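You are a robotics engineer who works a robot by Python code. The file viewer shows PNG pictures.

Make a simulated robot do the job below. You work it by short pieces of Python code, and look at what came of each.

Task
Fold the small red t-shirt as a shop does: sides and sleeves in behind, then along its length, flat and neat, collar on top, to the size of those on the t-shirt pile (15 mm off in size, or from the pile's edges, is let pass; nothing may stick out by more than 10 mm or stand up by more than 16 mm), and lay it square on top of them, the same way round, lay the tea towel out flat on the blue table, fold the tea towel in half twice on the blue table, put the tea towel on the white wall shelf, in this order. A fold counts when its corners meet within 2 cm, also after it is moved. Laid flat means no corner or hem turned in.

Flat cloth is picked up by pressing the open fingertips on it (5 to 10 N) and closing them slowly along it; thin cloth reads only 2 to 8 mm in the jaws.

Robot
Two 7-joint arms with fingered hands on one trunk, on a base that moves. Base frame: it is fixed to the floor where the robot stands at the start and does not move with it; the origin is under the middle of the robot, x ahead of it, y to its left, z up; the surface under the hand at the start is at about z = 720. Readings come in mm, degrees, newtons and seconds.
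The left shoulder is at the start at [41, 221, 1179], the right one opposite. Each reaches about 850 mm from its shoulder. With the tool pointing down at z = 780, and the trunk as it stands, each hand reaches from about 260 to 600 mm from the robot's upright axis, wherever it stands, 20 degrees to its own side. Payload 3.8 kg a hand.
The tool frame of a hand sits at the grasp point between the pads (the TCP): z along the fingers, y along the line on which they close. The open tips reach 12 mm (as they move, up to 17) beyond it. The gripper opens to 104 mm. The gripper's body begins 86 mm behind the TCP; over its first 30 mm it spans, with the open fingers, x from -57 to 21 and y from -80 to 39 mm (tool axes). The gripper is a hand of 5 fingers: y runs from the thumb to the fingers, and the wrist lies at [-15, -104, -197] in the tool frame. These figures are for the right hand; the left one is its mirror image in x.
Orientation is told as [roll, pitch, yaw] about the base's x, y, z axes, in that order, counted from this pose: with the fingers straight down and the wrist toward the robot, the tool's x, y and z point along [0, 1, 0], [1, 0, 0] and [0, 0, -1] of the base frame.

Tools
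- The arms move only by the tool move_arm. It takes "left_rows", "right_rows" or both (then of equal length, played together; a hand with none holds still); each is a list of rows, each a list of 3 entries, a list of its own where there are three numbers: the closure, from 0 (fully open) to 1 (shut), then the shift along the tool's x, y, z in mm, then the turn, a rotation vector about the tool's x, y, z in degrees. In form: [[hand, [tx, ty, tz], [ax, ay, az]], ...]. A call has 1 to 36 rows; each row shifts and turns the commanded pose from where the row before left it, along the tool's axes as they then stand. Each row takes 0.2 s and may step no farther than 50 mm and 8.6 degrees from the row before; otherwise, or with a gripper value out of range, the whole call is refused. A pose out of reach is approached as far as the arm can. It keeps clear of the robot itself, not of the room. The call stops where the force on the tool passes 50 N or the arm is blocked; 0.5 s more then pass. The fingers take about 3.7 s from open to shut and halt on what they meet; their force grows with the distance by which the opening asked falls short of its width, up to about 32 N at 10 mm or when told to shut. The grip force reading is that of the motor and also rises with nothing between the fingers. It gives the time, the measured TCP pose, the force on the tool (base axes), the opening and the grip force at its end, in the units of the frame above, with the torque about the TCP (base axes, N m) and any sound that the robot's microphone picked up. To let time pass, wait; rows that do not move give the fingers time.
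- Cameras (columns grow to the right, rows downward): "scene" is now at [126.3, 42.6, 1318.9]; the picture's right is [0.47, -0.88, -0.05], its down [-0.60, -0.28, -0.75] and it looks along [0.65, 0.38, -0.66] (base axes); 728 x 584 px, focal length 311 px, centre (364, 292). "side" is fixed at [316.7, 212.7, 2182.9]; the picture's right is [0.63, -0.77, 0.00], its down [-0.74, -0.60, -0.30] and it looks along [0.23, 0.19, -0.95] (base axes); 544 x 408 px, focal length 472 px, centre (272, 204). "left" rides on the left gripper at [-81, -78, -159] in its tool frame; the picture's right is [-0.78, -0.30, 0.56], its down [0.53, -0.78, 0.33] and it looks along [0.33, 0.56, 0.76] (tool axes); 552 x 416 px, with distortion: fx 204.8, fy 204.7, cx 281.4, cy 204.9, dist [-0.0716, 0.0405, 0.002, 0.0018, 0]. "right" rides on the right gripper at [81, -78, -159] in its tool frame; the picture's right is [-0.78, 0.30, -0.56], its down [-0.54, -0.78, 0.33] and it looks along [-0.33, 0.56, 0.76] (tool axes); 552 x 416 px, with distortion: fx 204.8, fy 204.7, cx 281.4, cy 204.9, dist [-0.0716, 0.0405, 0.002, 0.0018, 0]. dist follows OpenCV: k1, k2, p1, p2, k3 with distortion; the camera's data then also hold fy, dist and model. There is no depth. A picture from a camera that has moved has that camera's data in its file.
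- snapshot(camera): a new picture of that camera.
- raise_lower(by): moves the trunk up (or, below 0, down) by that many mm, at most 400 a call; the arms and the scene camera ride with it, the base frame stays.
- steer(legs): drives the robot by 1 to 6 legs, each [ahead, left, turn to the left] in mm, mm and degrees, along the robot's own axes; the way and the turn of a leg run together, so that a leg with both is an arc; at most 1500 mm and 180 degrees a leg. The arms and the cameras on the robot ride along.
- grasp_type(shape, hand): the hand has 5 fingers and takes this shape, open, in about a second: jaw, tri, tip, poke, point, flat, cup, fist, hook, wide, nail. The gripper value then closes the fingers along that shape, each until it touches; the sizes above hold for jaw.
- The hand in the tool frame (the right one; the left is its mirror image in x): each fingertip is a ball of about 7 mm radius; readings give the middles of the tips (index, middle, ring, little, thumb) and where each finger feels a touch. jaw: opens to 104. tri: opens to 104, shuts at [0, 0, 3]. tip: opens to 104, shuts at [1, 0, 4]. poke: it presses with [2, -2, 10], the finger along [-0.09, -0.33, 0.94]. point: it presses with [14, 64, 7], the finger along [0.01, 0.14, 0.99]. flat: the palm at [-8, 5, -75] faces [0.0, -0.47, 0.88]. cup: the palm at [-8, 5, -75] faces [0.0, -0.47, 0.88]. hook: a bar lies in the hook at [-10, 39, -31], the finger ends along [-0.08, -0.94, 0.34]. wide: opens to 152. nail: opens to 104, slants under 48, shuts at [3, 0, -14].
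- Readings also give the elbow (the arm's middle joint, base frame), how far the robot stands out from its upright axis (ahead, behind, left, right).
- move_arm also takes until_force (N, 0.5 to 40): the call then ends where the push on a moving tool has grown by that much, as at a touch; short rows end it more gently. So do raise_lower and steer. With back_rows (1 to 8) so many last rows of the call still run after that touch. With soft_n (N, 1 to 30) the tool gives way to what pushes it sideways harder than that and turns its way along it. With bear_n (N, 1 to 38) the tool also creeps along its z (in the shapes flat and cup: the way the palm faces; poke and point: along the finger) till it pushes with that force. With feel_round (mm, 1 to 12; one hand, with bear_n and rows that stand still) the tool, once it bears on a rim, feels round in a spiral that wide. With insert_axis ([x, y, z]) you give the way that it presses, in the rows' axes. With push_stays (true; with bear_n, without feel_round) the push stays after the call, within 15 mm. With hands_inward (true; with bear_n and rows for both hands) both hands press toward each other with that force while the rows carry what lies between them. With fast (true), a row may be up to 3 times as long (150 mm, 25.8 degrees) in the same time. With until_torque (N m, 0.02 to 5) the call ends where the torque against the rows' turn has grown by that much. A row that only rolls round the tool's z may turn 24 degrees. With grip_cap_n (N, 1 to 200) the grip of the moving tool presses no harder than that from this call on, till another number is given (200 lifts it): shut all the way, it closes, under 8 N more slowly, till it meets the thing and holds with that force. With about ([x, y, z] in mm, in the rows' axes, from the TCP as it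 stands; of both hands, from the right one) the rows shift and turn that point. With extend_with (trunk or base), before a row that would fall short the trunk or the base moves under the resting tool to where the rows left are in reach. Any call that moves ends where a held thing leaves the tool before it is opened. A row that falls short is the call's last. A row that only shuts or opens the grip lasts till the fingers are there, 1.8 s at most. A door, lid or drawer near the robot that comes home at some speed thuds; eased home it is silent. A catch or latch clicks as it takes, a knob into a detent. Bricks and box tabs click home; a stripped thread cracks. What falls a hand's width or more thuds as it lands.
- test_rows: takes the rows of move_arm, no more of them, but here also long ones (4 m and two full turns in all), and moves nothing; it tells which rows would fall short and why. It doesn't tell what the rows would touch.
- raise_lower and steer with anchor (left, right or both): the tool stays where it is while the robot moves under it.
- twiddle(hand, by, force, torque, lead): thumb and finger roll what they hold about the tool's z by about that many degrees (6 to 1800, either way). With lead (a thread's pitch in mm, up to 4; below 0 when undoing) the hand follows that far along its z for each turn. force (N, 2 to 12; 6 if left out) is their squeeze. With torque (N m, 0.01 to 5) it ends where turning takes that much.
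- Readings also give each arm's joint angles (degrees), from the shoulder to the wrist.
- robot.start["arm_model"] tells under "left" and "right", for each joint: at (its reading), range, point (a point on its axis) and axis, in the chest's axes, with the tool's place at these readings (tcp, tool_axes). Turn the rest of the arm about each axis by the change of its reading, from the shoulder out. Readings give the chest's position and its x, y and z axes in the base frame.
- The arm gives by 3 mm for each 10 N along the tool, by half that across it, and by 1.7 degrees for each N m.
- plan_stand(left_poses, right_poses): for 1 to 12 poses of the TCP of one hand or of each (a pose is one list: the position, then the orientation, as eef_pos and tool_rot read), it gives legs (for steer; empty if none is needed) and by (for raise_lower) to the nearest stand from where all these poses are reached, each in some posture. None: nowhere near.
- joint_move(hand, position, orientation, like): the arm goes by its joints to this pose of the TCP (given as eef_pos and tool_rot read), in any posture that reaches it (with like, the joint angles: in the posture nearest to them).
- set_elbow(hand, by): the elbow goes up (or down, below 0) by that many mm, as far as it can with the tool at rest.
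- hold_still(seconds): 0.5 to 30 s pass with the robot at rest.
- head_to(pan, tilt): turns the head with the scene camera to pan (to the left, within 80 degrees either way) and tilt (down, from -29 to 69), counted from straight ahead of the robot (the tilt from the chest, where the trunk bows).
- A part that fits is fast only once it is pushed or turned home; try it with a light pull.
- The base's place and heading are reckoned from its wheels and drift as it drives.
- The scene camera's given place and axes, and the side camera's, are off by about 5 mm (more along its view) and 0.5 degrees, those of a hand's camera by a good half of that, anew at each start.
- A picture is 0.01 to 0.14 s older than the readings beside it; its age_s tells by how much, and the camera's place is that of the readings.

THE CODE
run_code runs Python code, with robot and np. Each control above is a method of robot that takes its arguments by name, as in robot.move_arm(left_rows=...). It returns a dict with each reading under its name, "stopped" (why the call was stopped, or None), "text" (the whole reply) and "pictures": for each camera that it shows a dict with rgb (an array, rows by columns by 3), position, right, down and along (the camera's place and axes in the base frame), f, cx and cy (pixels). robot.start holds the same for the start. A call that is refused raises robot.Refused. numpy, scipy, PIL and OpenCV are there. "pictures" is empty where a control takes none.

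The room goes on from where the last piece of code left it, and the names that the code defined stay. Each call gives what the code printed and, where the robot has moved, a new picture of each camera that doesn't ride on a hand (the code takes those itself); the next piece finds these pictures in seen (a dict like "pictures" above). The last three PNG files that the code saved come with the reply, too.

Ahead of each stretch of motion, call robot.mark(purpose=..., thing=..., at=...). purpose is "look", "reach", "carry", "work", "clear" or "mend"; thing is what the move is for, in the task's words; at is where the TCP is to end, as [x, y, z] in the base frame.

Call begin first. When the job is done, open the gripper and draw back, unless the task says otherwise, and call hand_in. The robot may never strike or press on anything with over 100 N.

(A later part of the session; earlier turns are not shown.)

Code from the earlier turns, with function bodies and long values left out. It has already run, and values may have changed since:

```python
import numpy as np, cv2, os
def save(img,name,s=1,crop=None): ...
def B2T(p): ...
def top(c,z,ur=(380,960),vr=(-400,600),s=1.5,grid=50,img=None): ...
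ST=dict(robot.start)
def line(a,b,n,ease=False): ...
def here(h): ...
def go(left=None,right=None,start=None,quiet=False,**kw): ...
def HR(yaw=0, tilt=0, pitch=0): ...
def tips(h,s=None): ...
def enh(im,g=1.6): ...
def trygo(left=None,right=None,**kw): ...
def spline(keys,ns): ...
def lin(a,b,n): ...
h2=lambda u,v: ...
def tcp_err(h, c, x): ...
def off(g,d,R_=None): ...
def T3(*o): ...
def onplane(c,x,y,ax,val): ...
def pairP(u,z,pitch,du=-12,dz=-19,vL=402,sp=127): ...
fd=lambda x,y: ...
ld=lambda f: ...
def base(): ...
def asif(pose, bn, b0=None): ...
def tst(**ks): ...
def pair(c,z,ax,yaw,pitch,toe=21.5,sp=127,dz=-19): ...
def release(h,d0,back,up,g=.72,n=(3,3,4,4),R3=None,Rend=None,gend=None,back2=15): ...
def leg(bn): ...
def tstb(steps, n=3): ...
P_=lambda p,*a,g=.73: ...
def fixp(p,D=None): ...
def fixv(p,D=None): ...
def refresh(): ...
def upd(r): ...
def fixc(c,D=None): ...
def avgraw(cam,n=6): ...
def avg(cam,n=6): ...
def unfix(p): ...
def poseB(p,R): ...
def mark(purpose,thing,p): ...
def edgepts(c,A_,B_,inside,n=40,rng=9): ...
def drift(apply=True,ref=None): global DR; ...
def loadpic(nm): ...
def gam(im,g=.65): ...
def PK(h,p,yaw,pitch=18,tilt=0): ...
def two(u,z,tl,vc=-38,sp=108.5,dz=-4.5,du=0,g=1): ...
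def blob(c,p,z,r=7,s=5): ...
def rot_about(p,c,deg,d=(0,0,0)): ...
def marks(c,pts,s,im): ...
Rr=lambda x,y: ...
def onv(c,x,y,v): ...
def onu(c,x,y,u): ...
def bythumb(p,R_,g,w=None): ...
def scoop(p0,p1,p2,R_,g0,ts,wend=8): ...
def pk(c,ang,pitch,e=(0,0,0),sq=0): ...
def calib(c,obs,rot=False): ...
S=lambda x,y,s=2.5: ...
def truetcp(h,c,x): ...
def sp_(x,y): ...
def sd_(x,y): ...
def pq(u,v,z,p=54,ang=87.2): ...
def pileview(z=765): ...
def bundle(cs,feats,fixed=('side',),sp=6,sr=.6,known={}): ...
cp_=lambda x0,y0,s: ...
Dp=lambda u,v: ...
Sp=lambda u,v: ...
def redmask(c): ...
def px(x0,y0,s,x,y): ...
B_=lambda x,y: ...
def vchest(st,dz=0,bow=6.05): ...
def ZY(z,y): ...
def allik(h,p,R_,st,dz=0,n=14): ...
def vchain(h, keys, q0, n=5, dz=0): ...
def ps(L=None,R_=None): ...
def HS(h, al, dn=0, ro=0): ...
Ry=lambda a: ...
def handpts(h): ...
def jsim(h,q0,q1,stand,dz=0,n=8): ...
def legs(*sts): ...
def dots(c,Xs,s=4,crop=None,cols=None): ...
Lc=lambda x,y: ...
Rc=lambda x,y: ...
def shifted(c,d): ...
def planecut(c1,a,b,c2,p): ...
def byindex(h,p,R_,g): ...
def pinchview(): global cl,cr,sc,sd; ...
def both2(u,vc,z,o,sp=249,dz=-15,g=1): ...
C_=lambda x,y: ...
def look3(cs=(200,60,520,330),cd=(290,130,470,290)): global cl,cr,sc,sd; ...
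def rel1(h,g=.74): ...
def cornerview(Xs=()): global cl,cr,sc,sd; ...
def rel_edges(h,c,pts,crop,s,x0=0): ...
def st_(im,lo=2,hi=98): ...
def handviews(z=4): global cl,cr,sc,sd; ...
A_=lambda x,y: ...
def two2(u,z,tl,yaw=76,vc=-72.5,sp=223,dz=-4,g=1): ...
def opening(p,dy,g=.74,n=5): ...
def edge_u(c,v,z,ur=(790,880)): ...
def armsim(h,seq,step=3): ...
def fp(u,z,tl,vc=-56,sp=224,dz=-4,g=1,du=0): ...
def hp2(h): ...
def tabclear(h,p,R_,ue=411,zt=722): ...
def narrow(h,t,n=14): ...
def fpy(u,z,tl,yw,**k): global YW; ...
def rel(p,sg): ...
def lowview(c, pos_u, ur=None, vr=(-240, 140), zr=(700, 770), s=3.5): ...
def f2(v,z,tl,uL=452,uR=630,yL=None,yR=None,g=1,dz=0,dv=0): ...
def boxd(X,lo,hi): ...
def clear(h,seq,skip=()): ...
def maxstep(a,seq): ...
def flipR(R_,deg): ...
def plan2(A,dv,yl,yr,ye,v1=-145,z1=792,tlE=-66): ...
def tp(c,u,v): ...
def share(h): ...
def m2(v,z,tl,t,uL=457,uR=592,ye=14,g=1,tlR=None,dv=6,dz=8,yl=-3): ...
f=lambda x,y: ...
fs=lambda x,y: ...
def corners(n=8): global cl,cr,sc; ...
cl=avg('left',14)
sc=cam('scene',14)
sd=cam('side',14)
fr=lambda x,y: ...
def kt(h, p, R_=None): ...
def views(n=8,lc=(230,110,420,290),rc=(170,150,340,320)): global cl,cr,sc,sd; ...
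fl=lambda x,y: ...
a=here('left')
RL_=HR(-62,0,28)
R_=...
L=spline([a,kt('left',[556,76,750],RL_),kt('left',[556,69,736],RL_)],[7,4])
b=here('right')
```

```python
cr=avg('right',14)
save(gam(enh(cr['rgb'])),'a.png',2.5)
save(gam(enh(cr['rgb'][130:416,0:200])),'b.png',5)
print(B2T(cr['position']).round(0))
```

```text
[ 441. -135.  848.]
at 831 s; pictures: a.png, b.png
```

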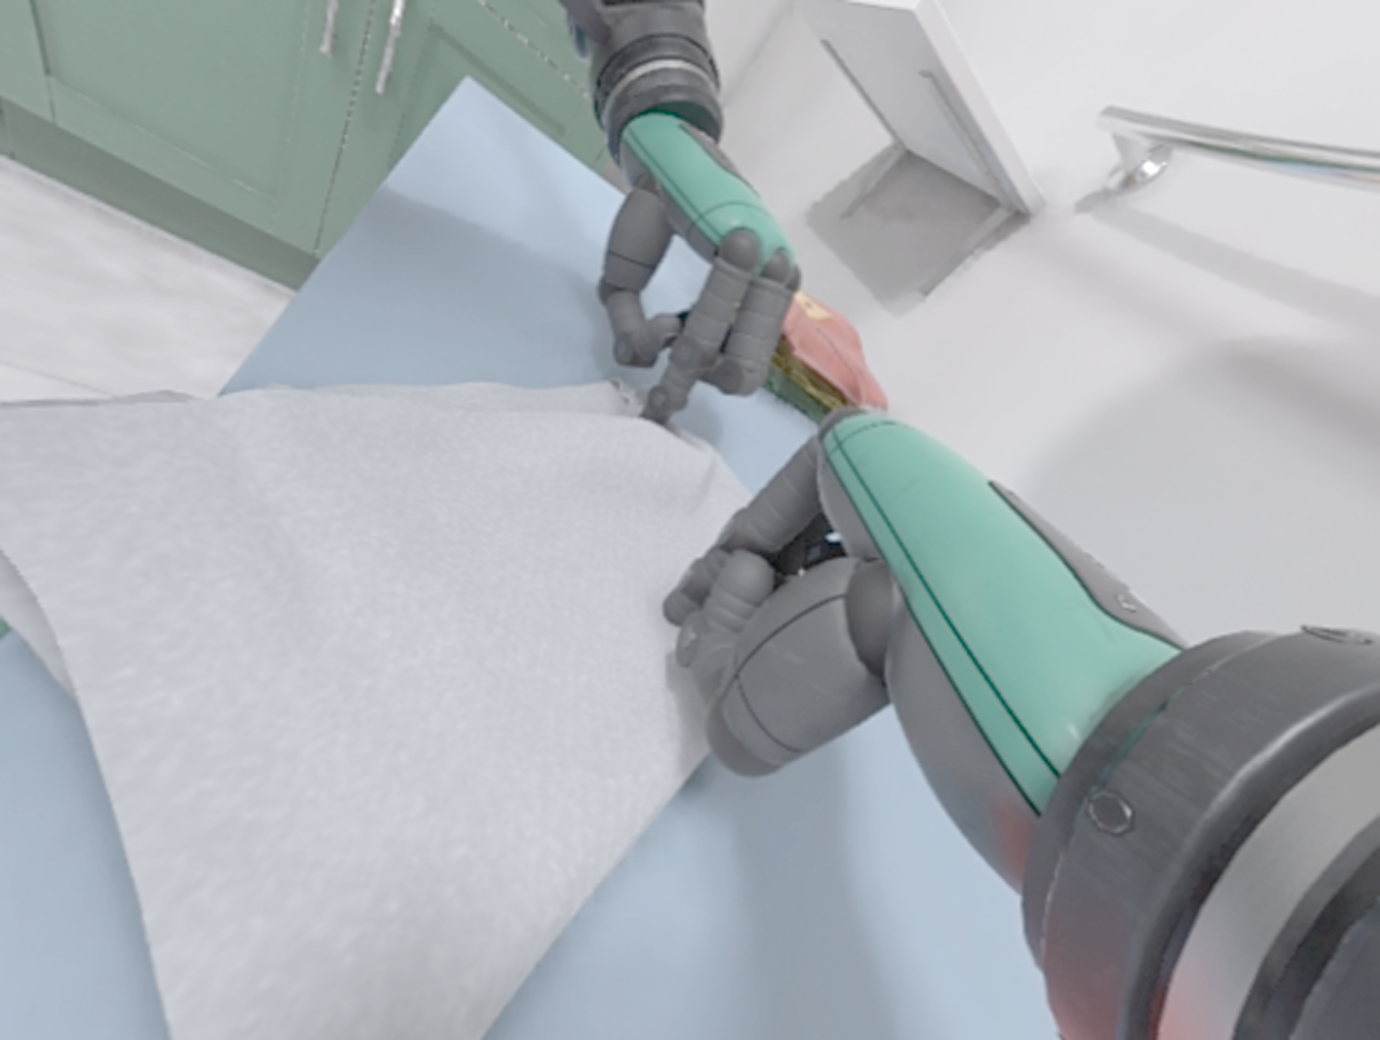

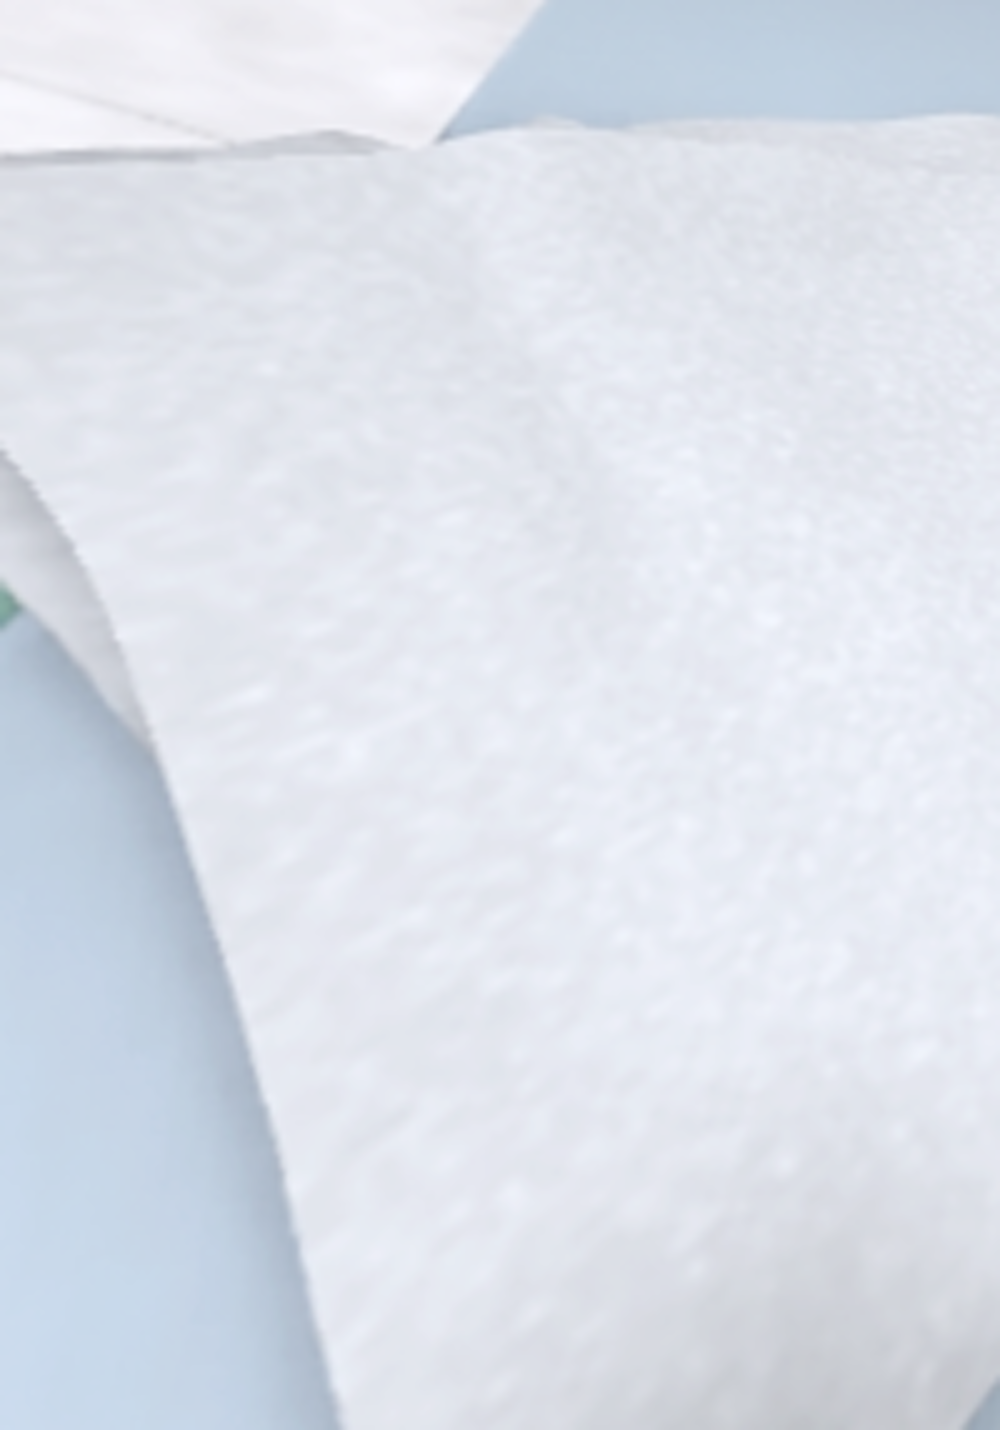

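```python
a=here('left');go(lin(a,off(a,[0,-1,-5]),2),quiet=True);print(tips('left')[0].round(1),B2T(ST['left_force']).round(1))
a=here('left');go([a]*2+line(a,off(a,[1,20,0]),7),bear_n=2)
print(tips('left')[0].round(1),tips('right')[0].round(1))
views(8,(230,90,470,280),(170,110,340,260))
```

```text
[556.   67.9 732.5] [ 0.7 -0.5  2. ]
t 833.8 stopped None
  left T [557.9  91.5 733.8] rpyT [  0.1 -28.4 -62. ] F [ 1.  -2.7  3.2] w 0.0 gf 0.0 q [ 50.  50. -90.  97.   3.   7.  48.] elb [ 309.  478. 1034.]
  right T [561.  -36.5 729.2] rpyT [  0.2 -22.   70.2] F [1.  1.4 5.7] w 0.0 gf 0.0 q [  66.   53. -106.   94.  -10.   16.   65.] elb [ 339. -387. 1079.]
[557.7  86.9 732.2] [553.3 -39.8 726.2]
at 835 s; pictures: scene, side, a.png, c.png, b.png
```

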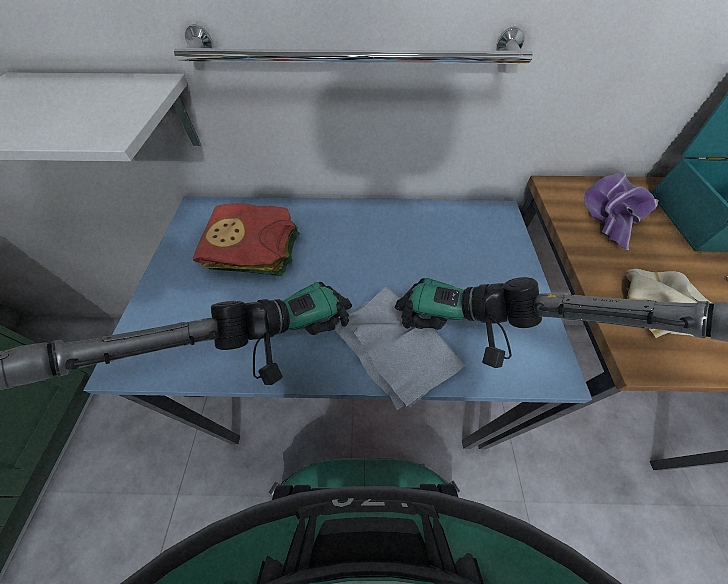

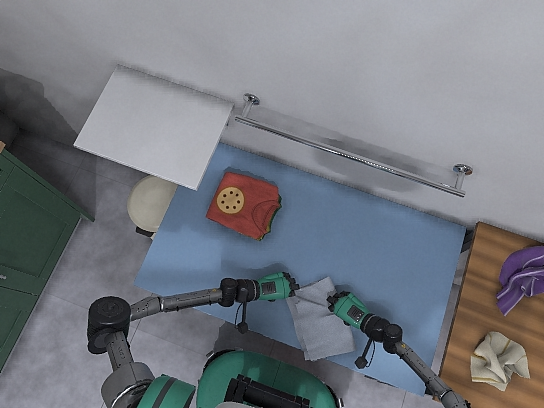

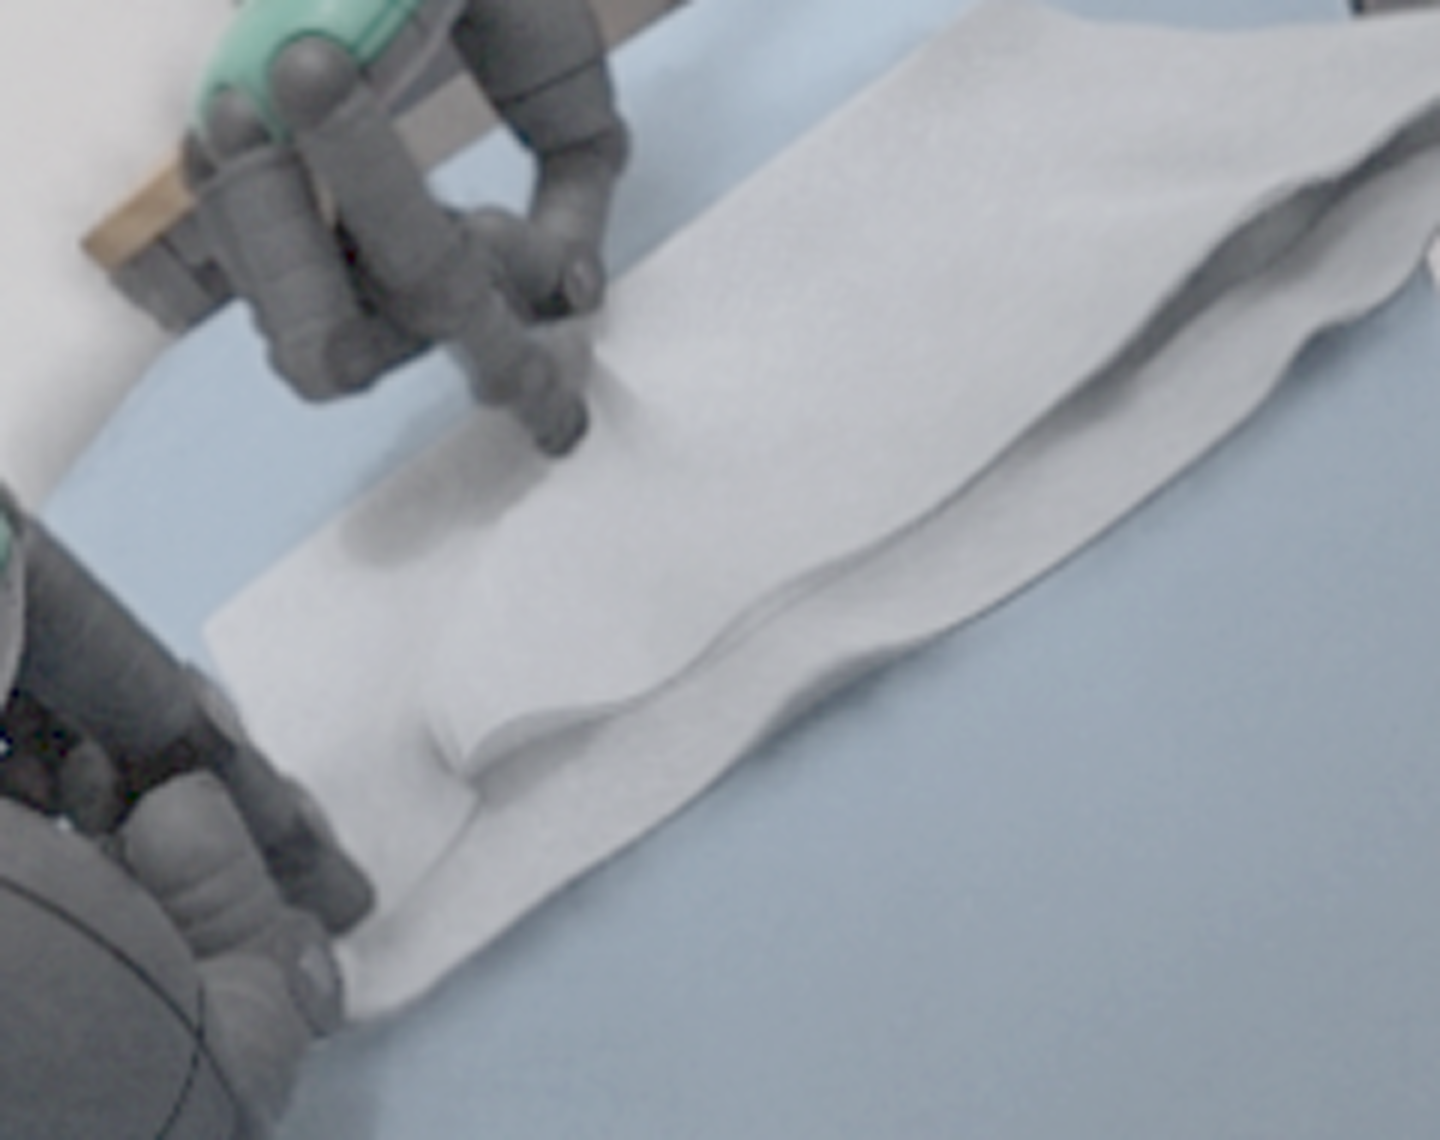

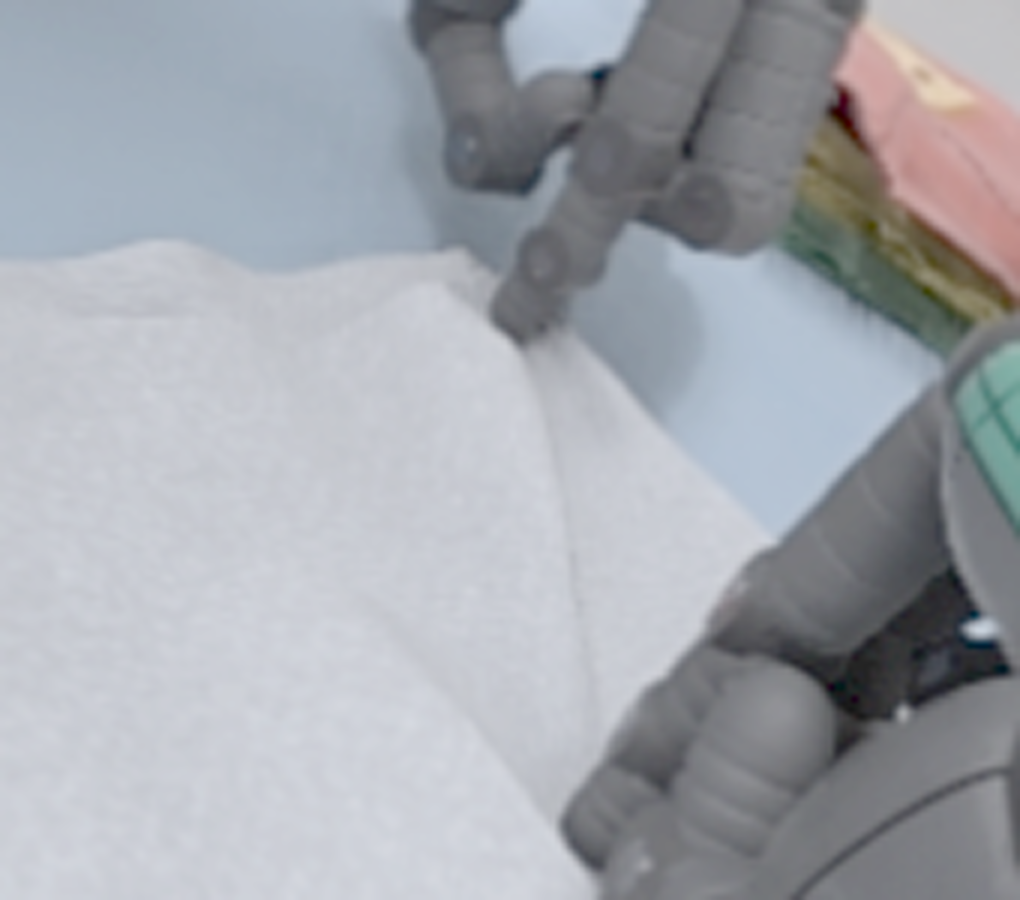

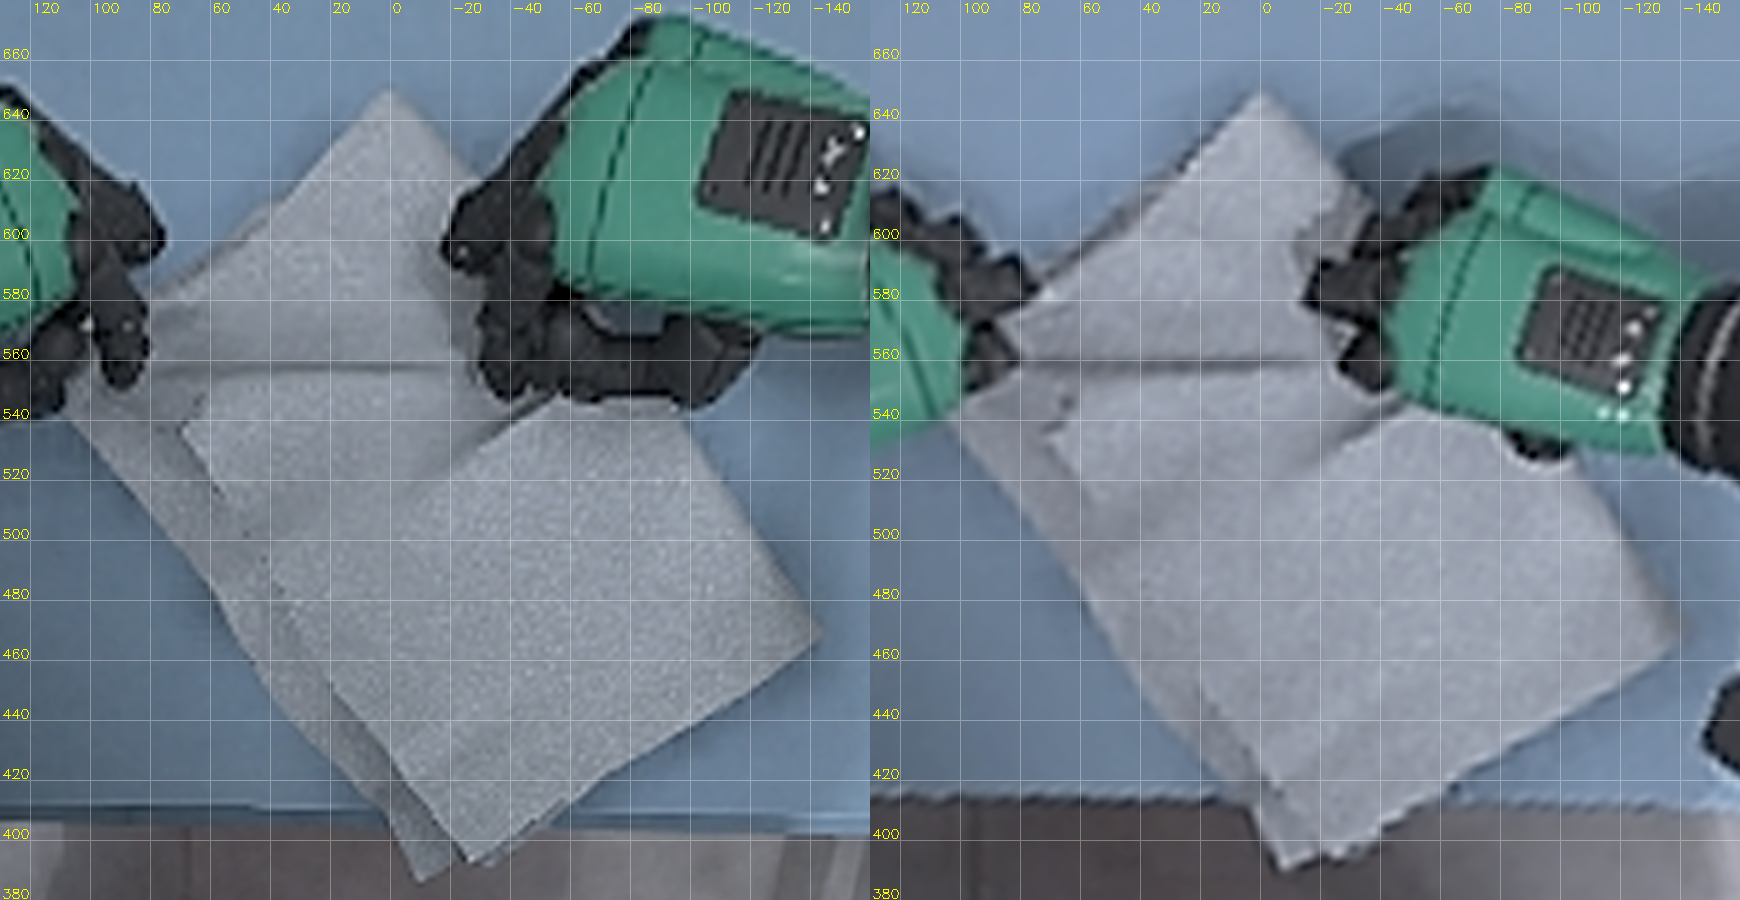

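```python
a=here('left');b=here('right')
R_=spline([b,off(b,[0,0,16]),PK('right',[500,-46,756],62,32),PK('right',[470,-40,752],55,42)],[2,4,4])
L=spline([a,off(a,[0,2,16]),PK('left',[490,88,756],-58,36),PK('left',[455,62,750],-52,42)],[2,4,4])
print(clear('left',L),clear('right',R_),maxstep(a,L),maxstep(b,R_))
mark('reach','tea towel: four corners',R_[-1][0])
r=trygo(L,R_)
views(12,(230,110,440,300),(130,170,340,400))
print(B2T(cr['position']).round(0),B2T(cl['position']).round(0))
```

```text
{'table': (6, 0, 1)} {'table': (1, 0, 1)} (np.float64(22.9), np.float64(2.1)) (np.float64(18.7), np.float64(3.2))
t 837.1 stopped None
  left T [454.3  66.5 757.3] rpyT [  0.3 -41.8 -52.2] F [ 0.9 -1.3  0.4] w 0.0 gf 0.0 q [ -8.  45. -42. 114.  -2.   8.  22.] elb [131. 463. 964.]
  right T [476.6 -41.1 761.1] rpyT [ -0.  -41.8  54.8] F [-0.4  0.1  0.6] w 0.0 gf 0.0 q [ -2.  60. -46. 111.  13.  19.  20.] elb [ 170. -414. 1017.]
[ 316. -130.  828.] [289. 146. 824.]
at 837 s; pictures: scene, side, a.png, c.png, b.png
```

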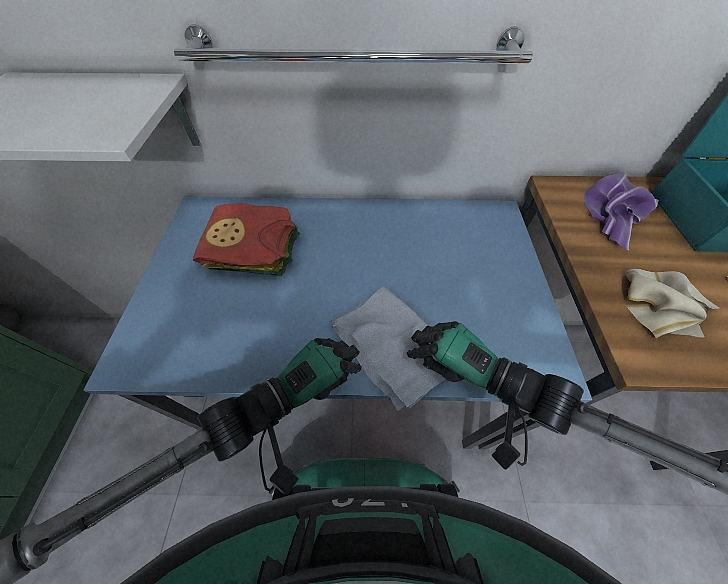

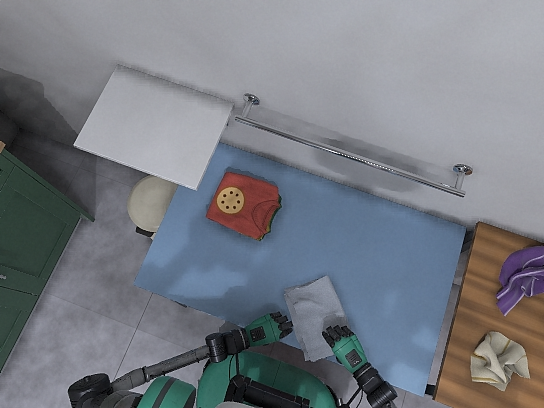

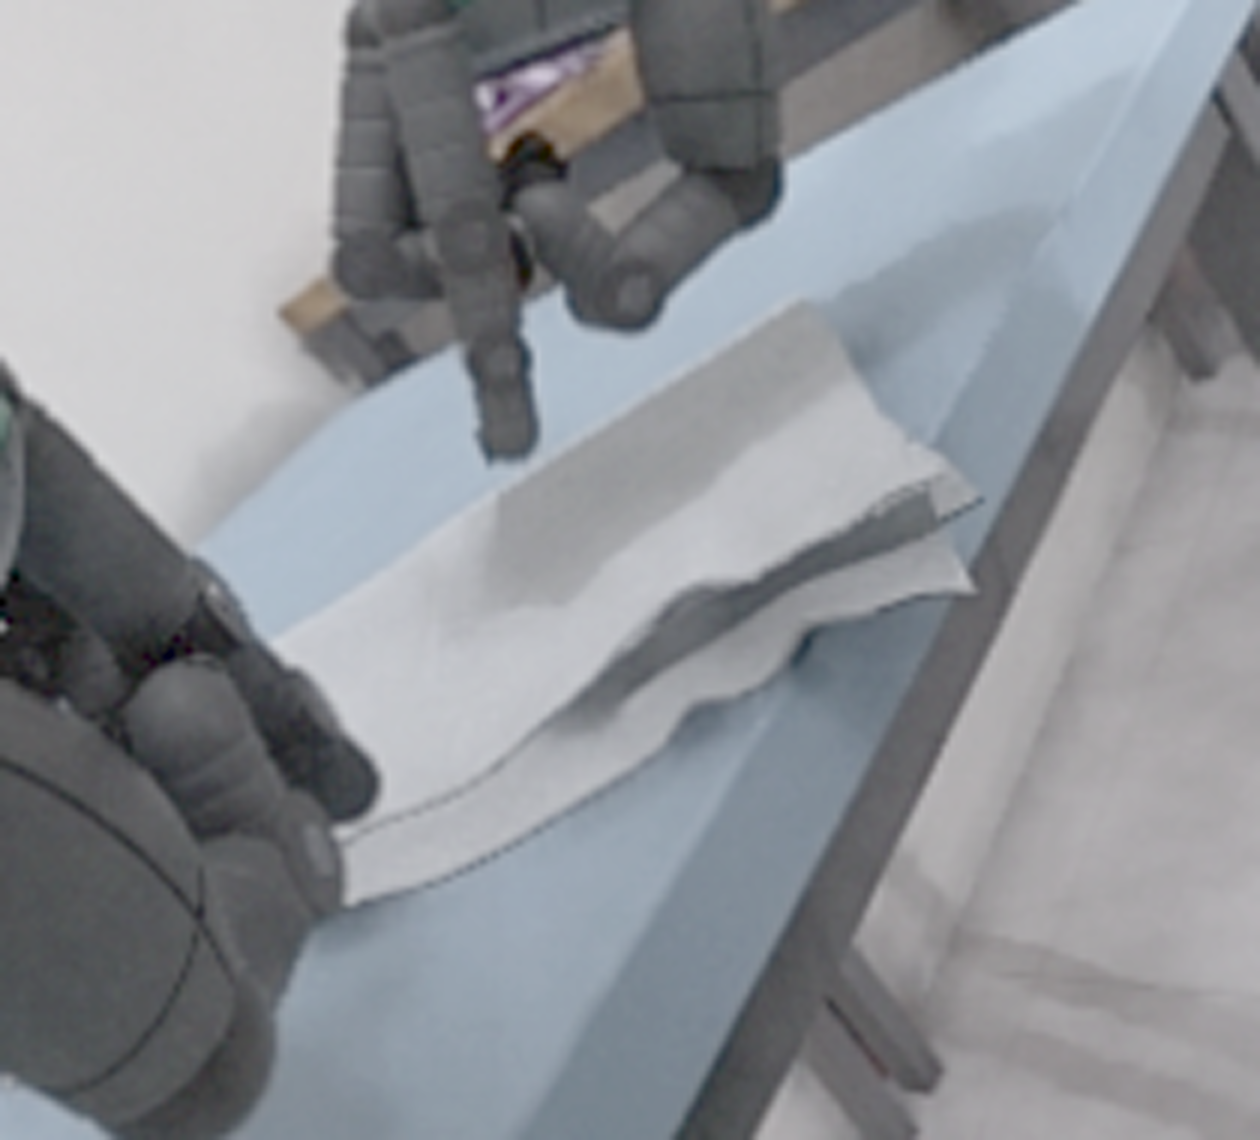

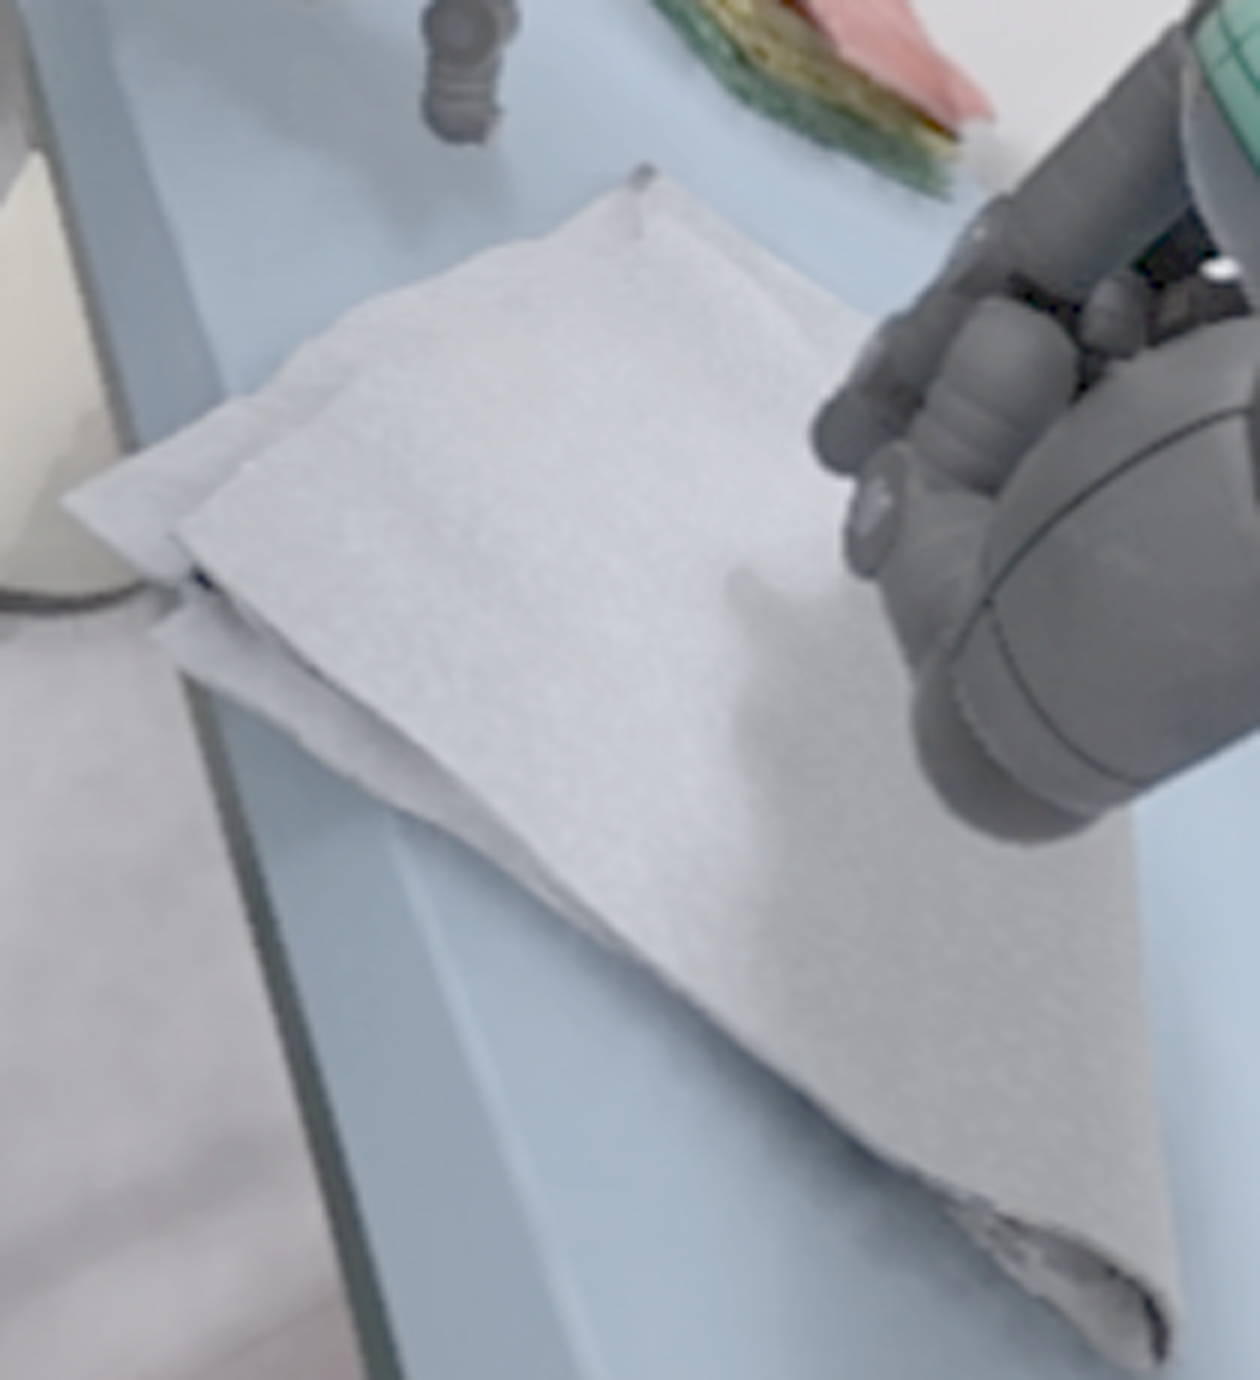

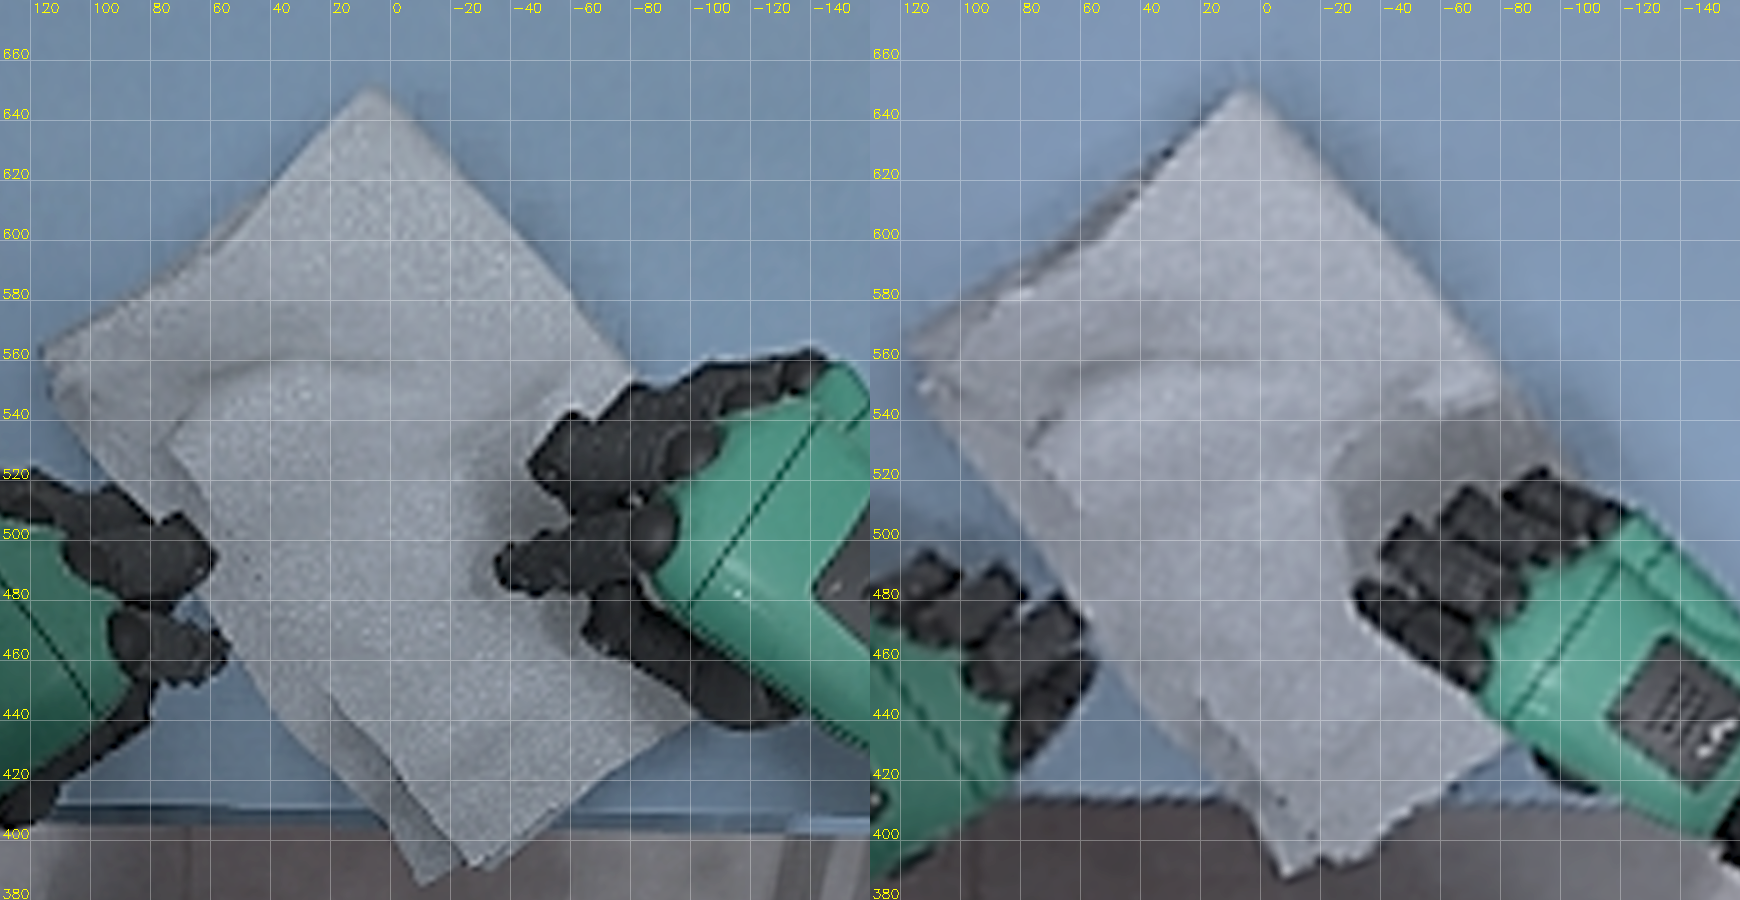

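```python
cl=avg('left',24);cr=avg('right',24)
def sharp(im,s,crop,amt=1.5,sg=1.0):
    x0,y0,x1,y1=crop;a=im[y0:y1,x0:x1].astype(np.float32)
    a=a+amt*(a-cv2.GaussianBlur(a,(0,0),sg))
    a=cv2.resize(a,None,fx=s,fy=s,interpolation=cv2.INTER_LANCZOS4)
    lo,hi=np.percentile(a,[.5,99.8]);return (np.clip((a-lo)/(hi-lo),0,1)**1.3*255).astype(np.uint8)
save(sharp(cl['rgb'],15,(310,170,405,250),1.),'a.png')
save(sharp(cr['rgb'],13,(132,215,232,310),1.),'b.png')
save(sharp(cr['rgb'],14,(260,345,340,410),1.),'c.png')
```

```text
at 837 s; pictures: a.png, b.png, c.png
```

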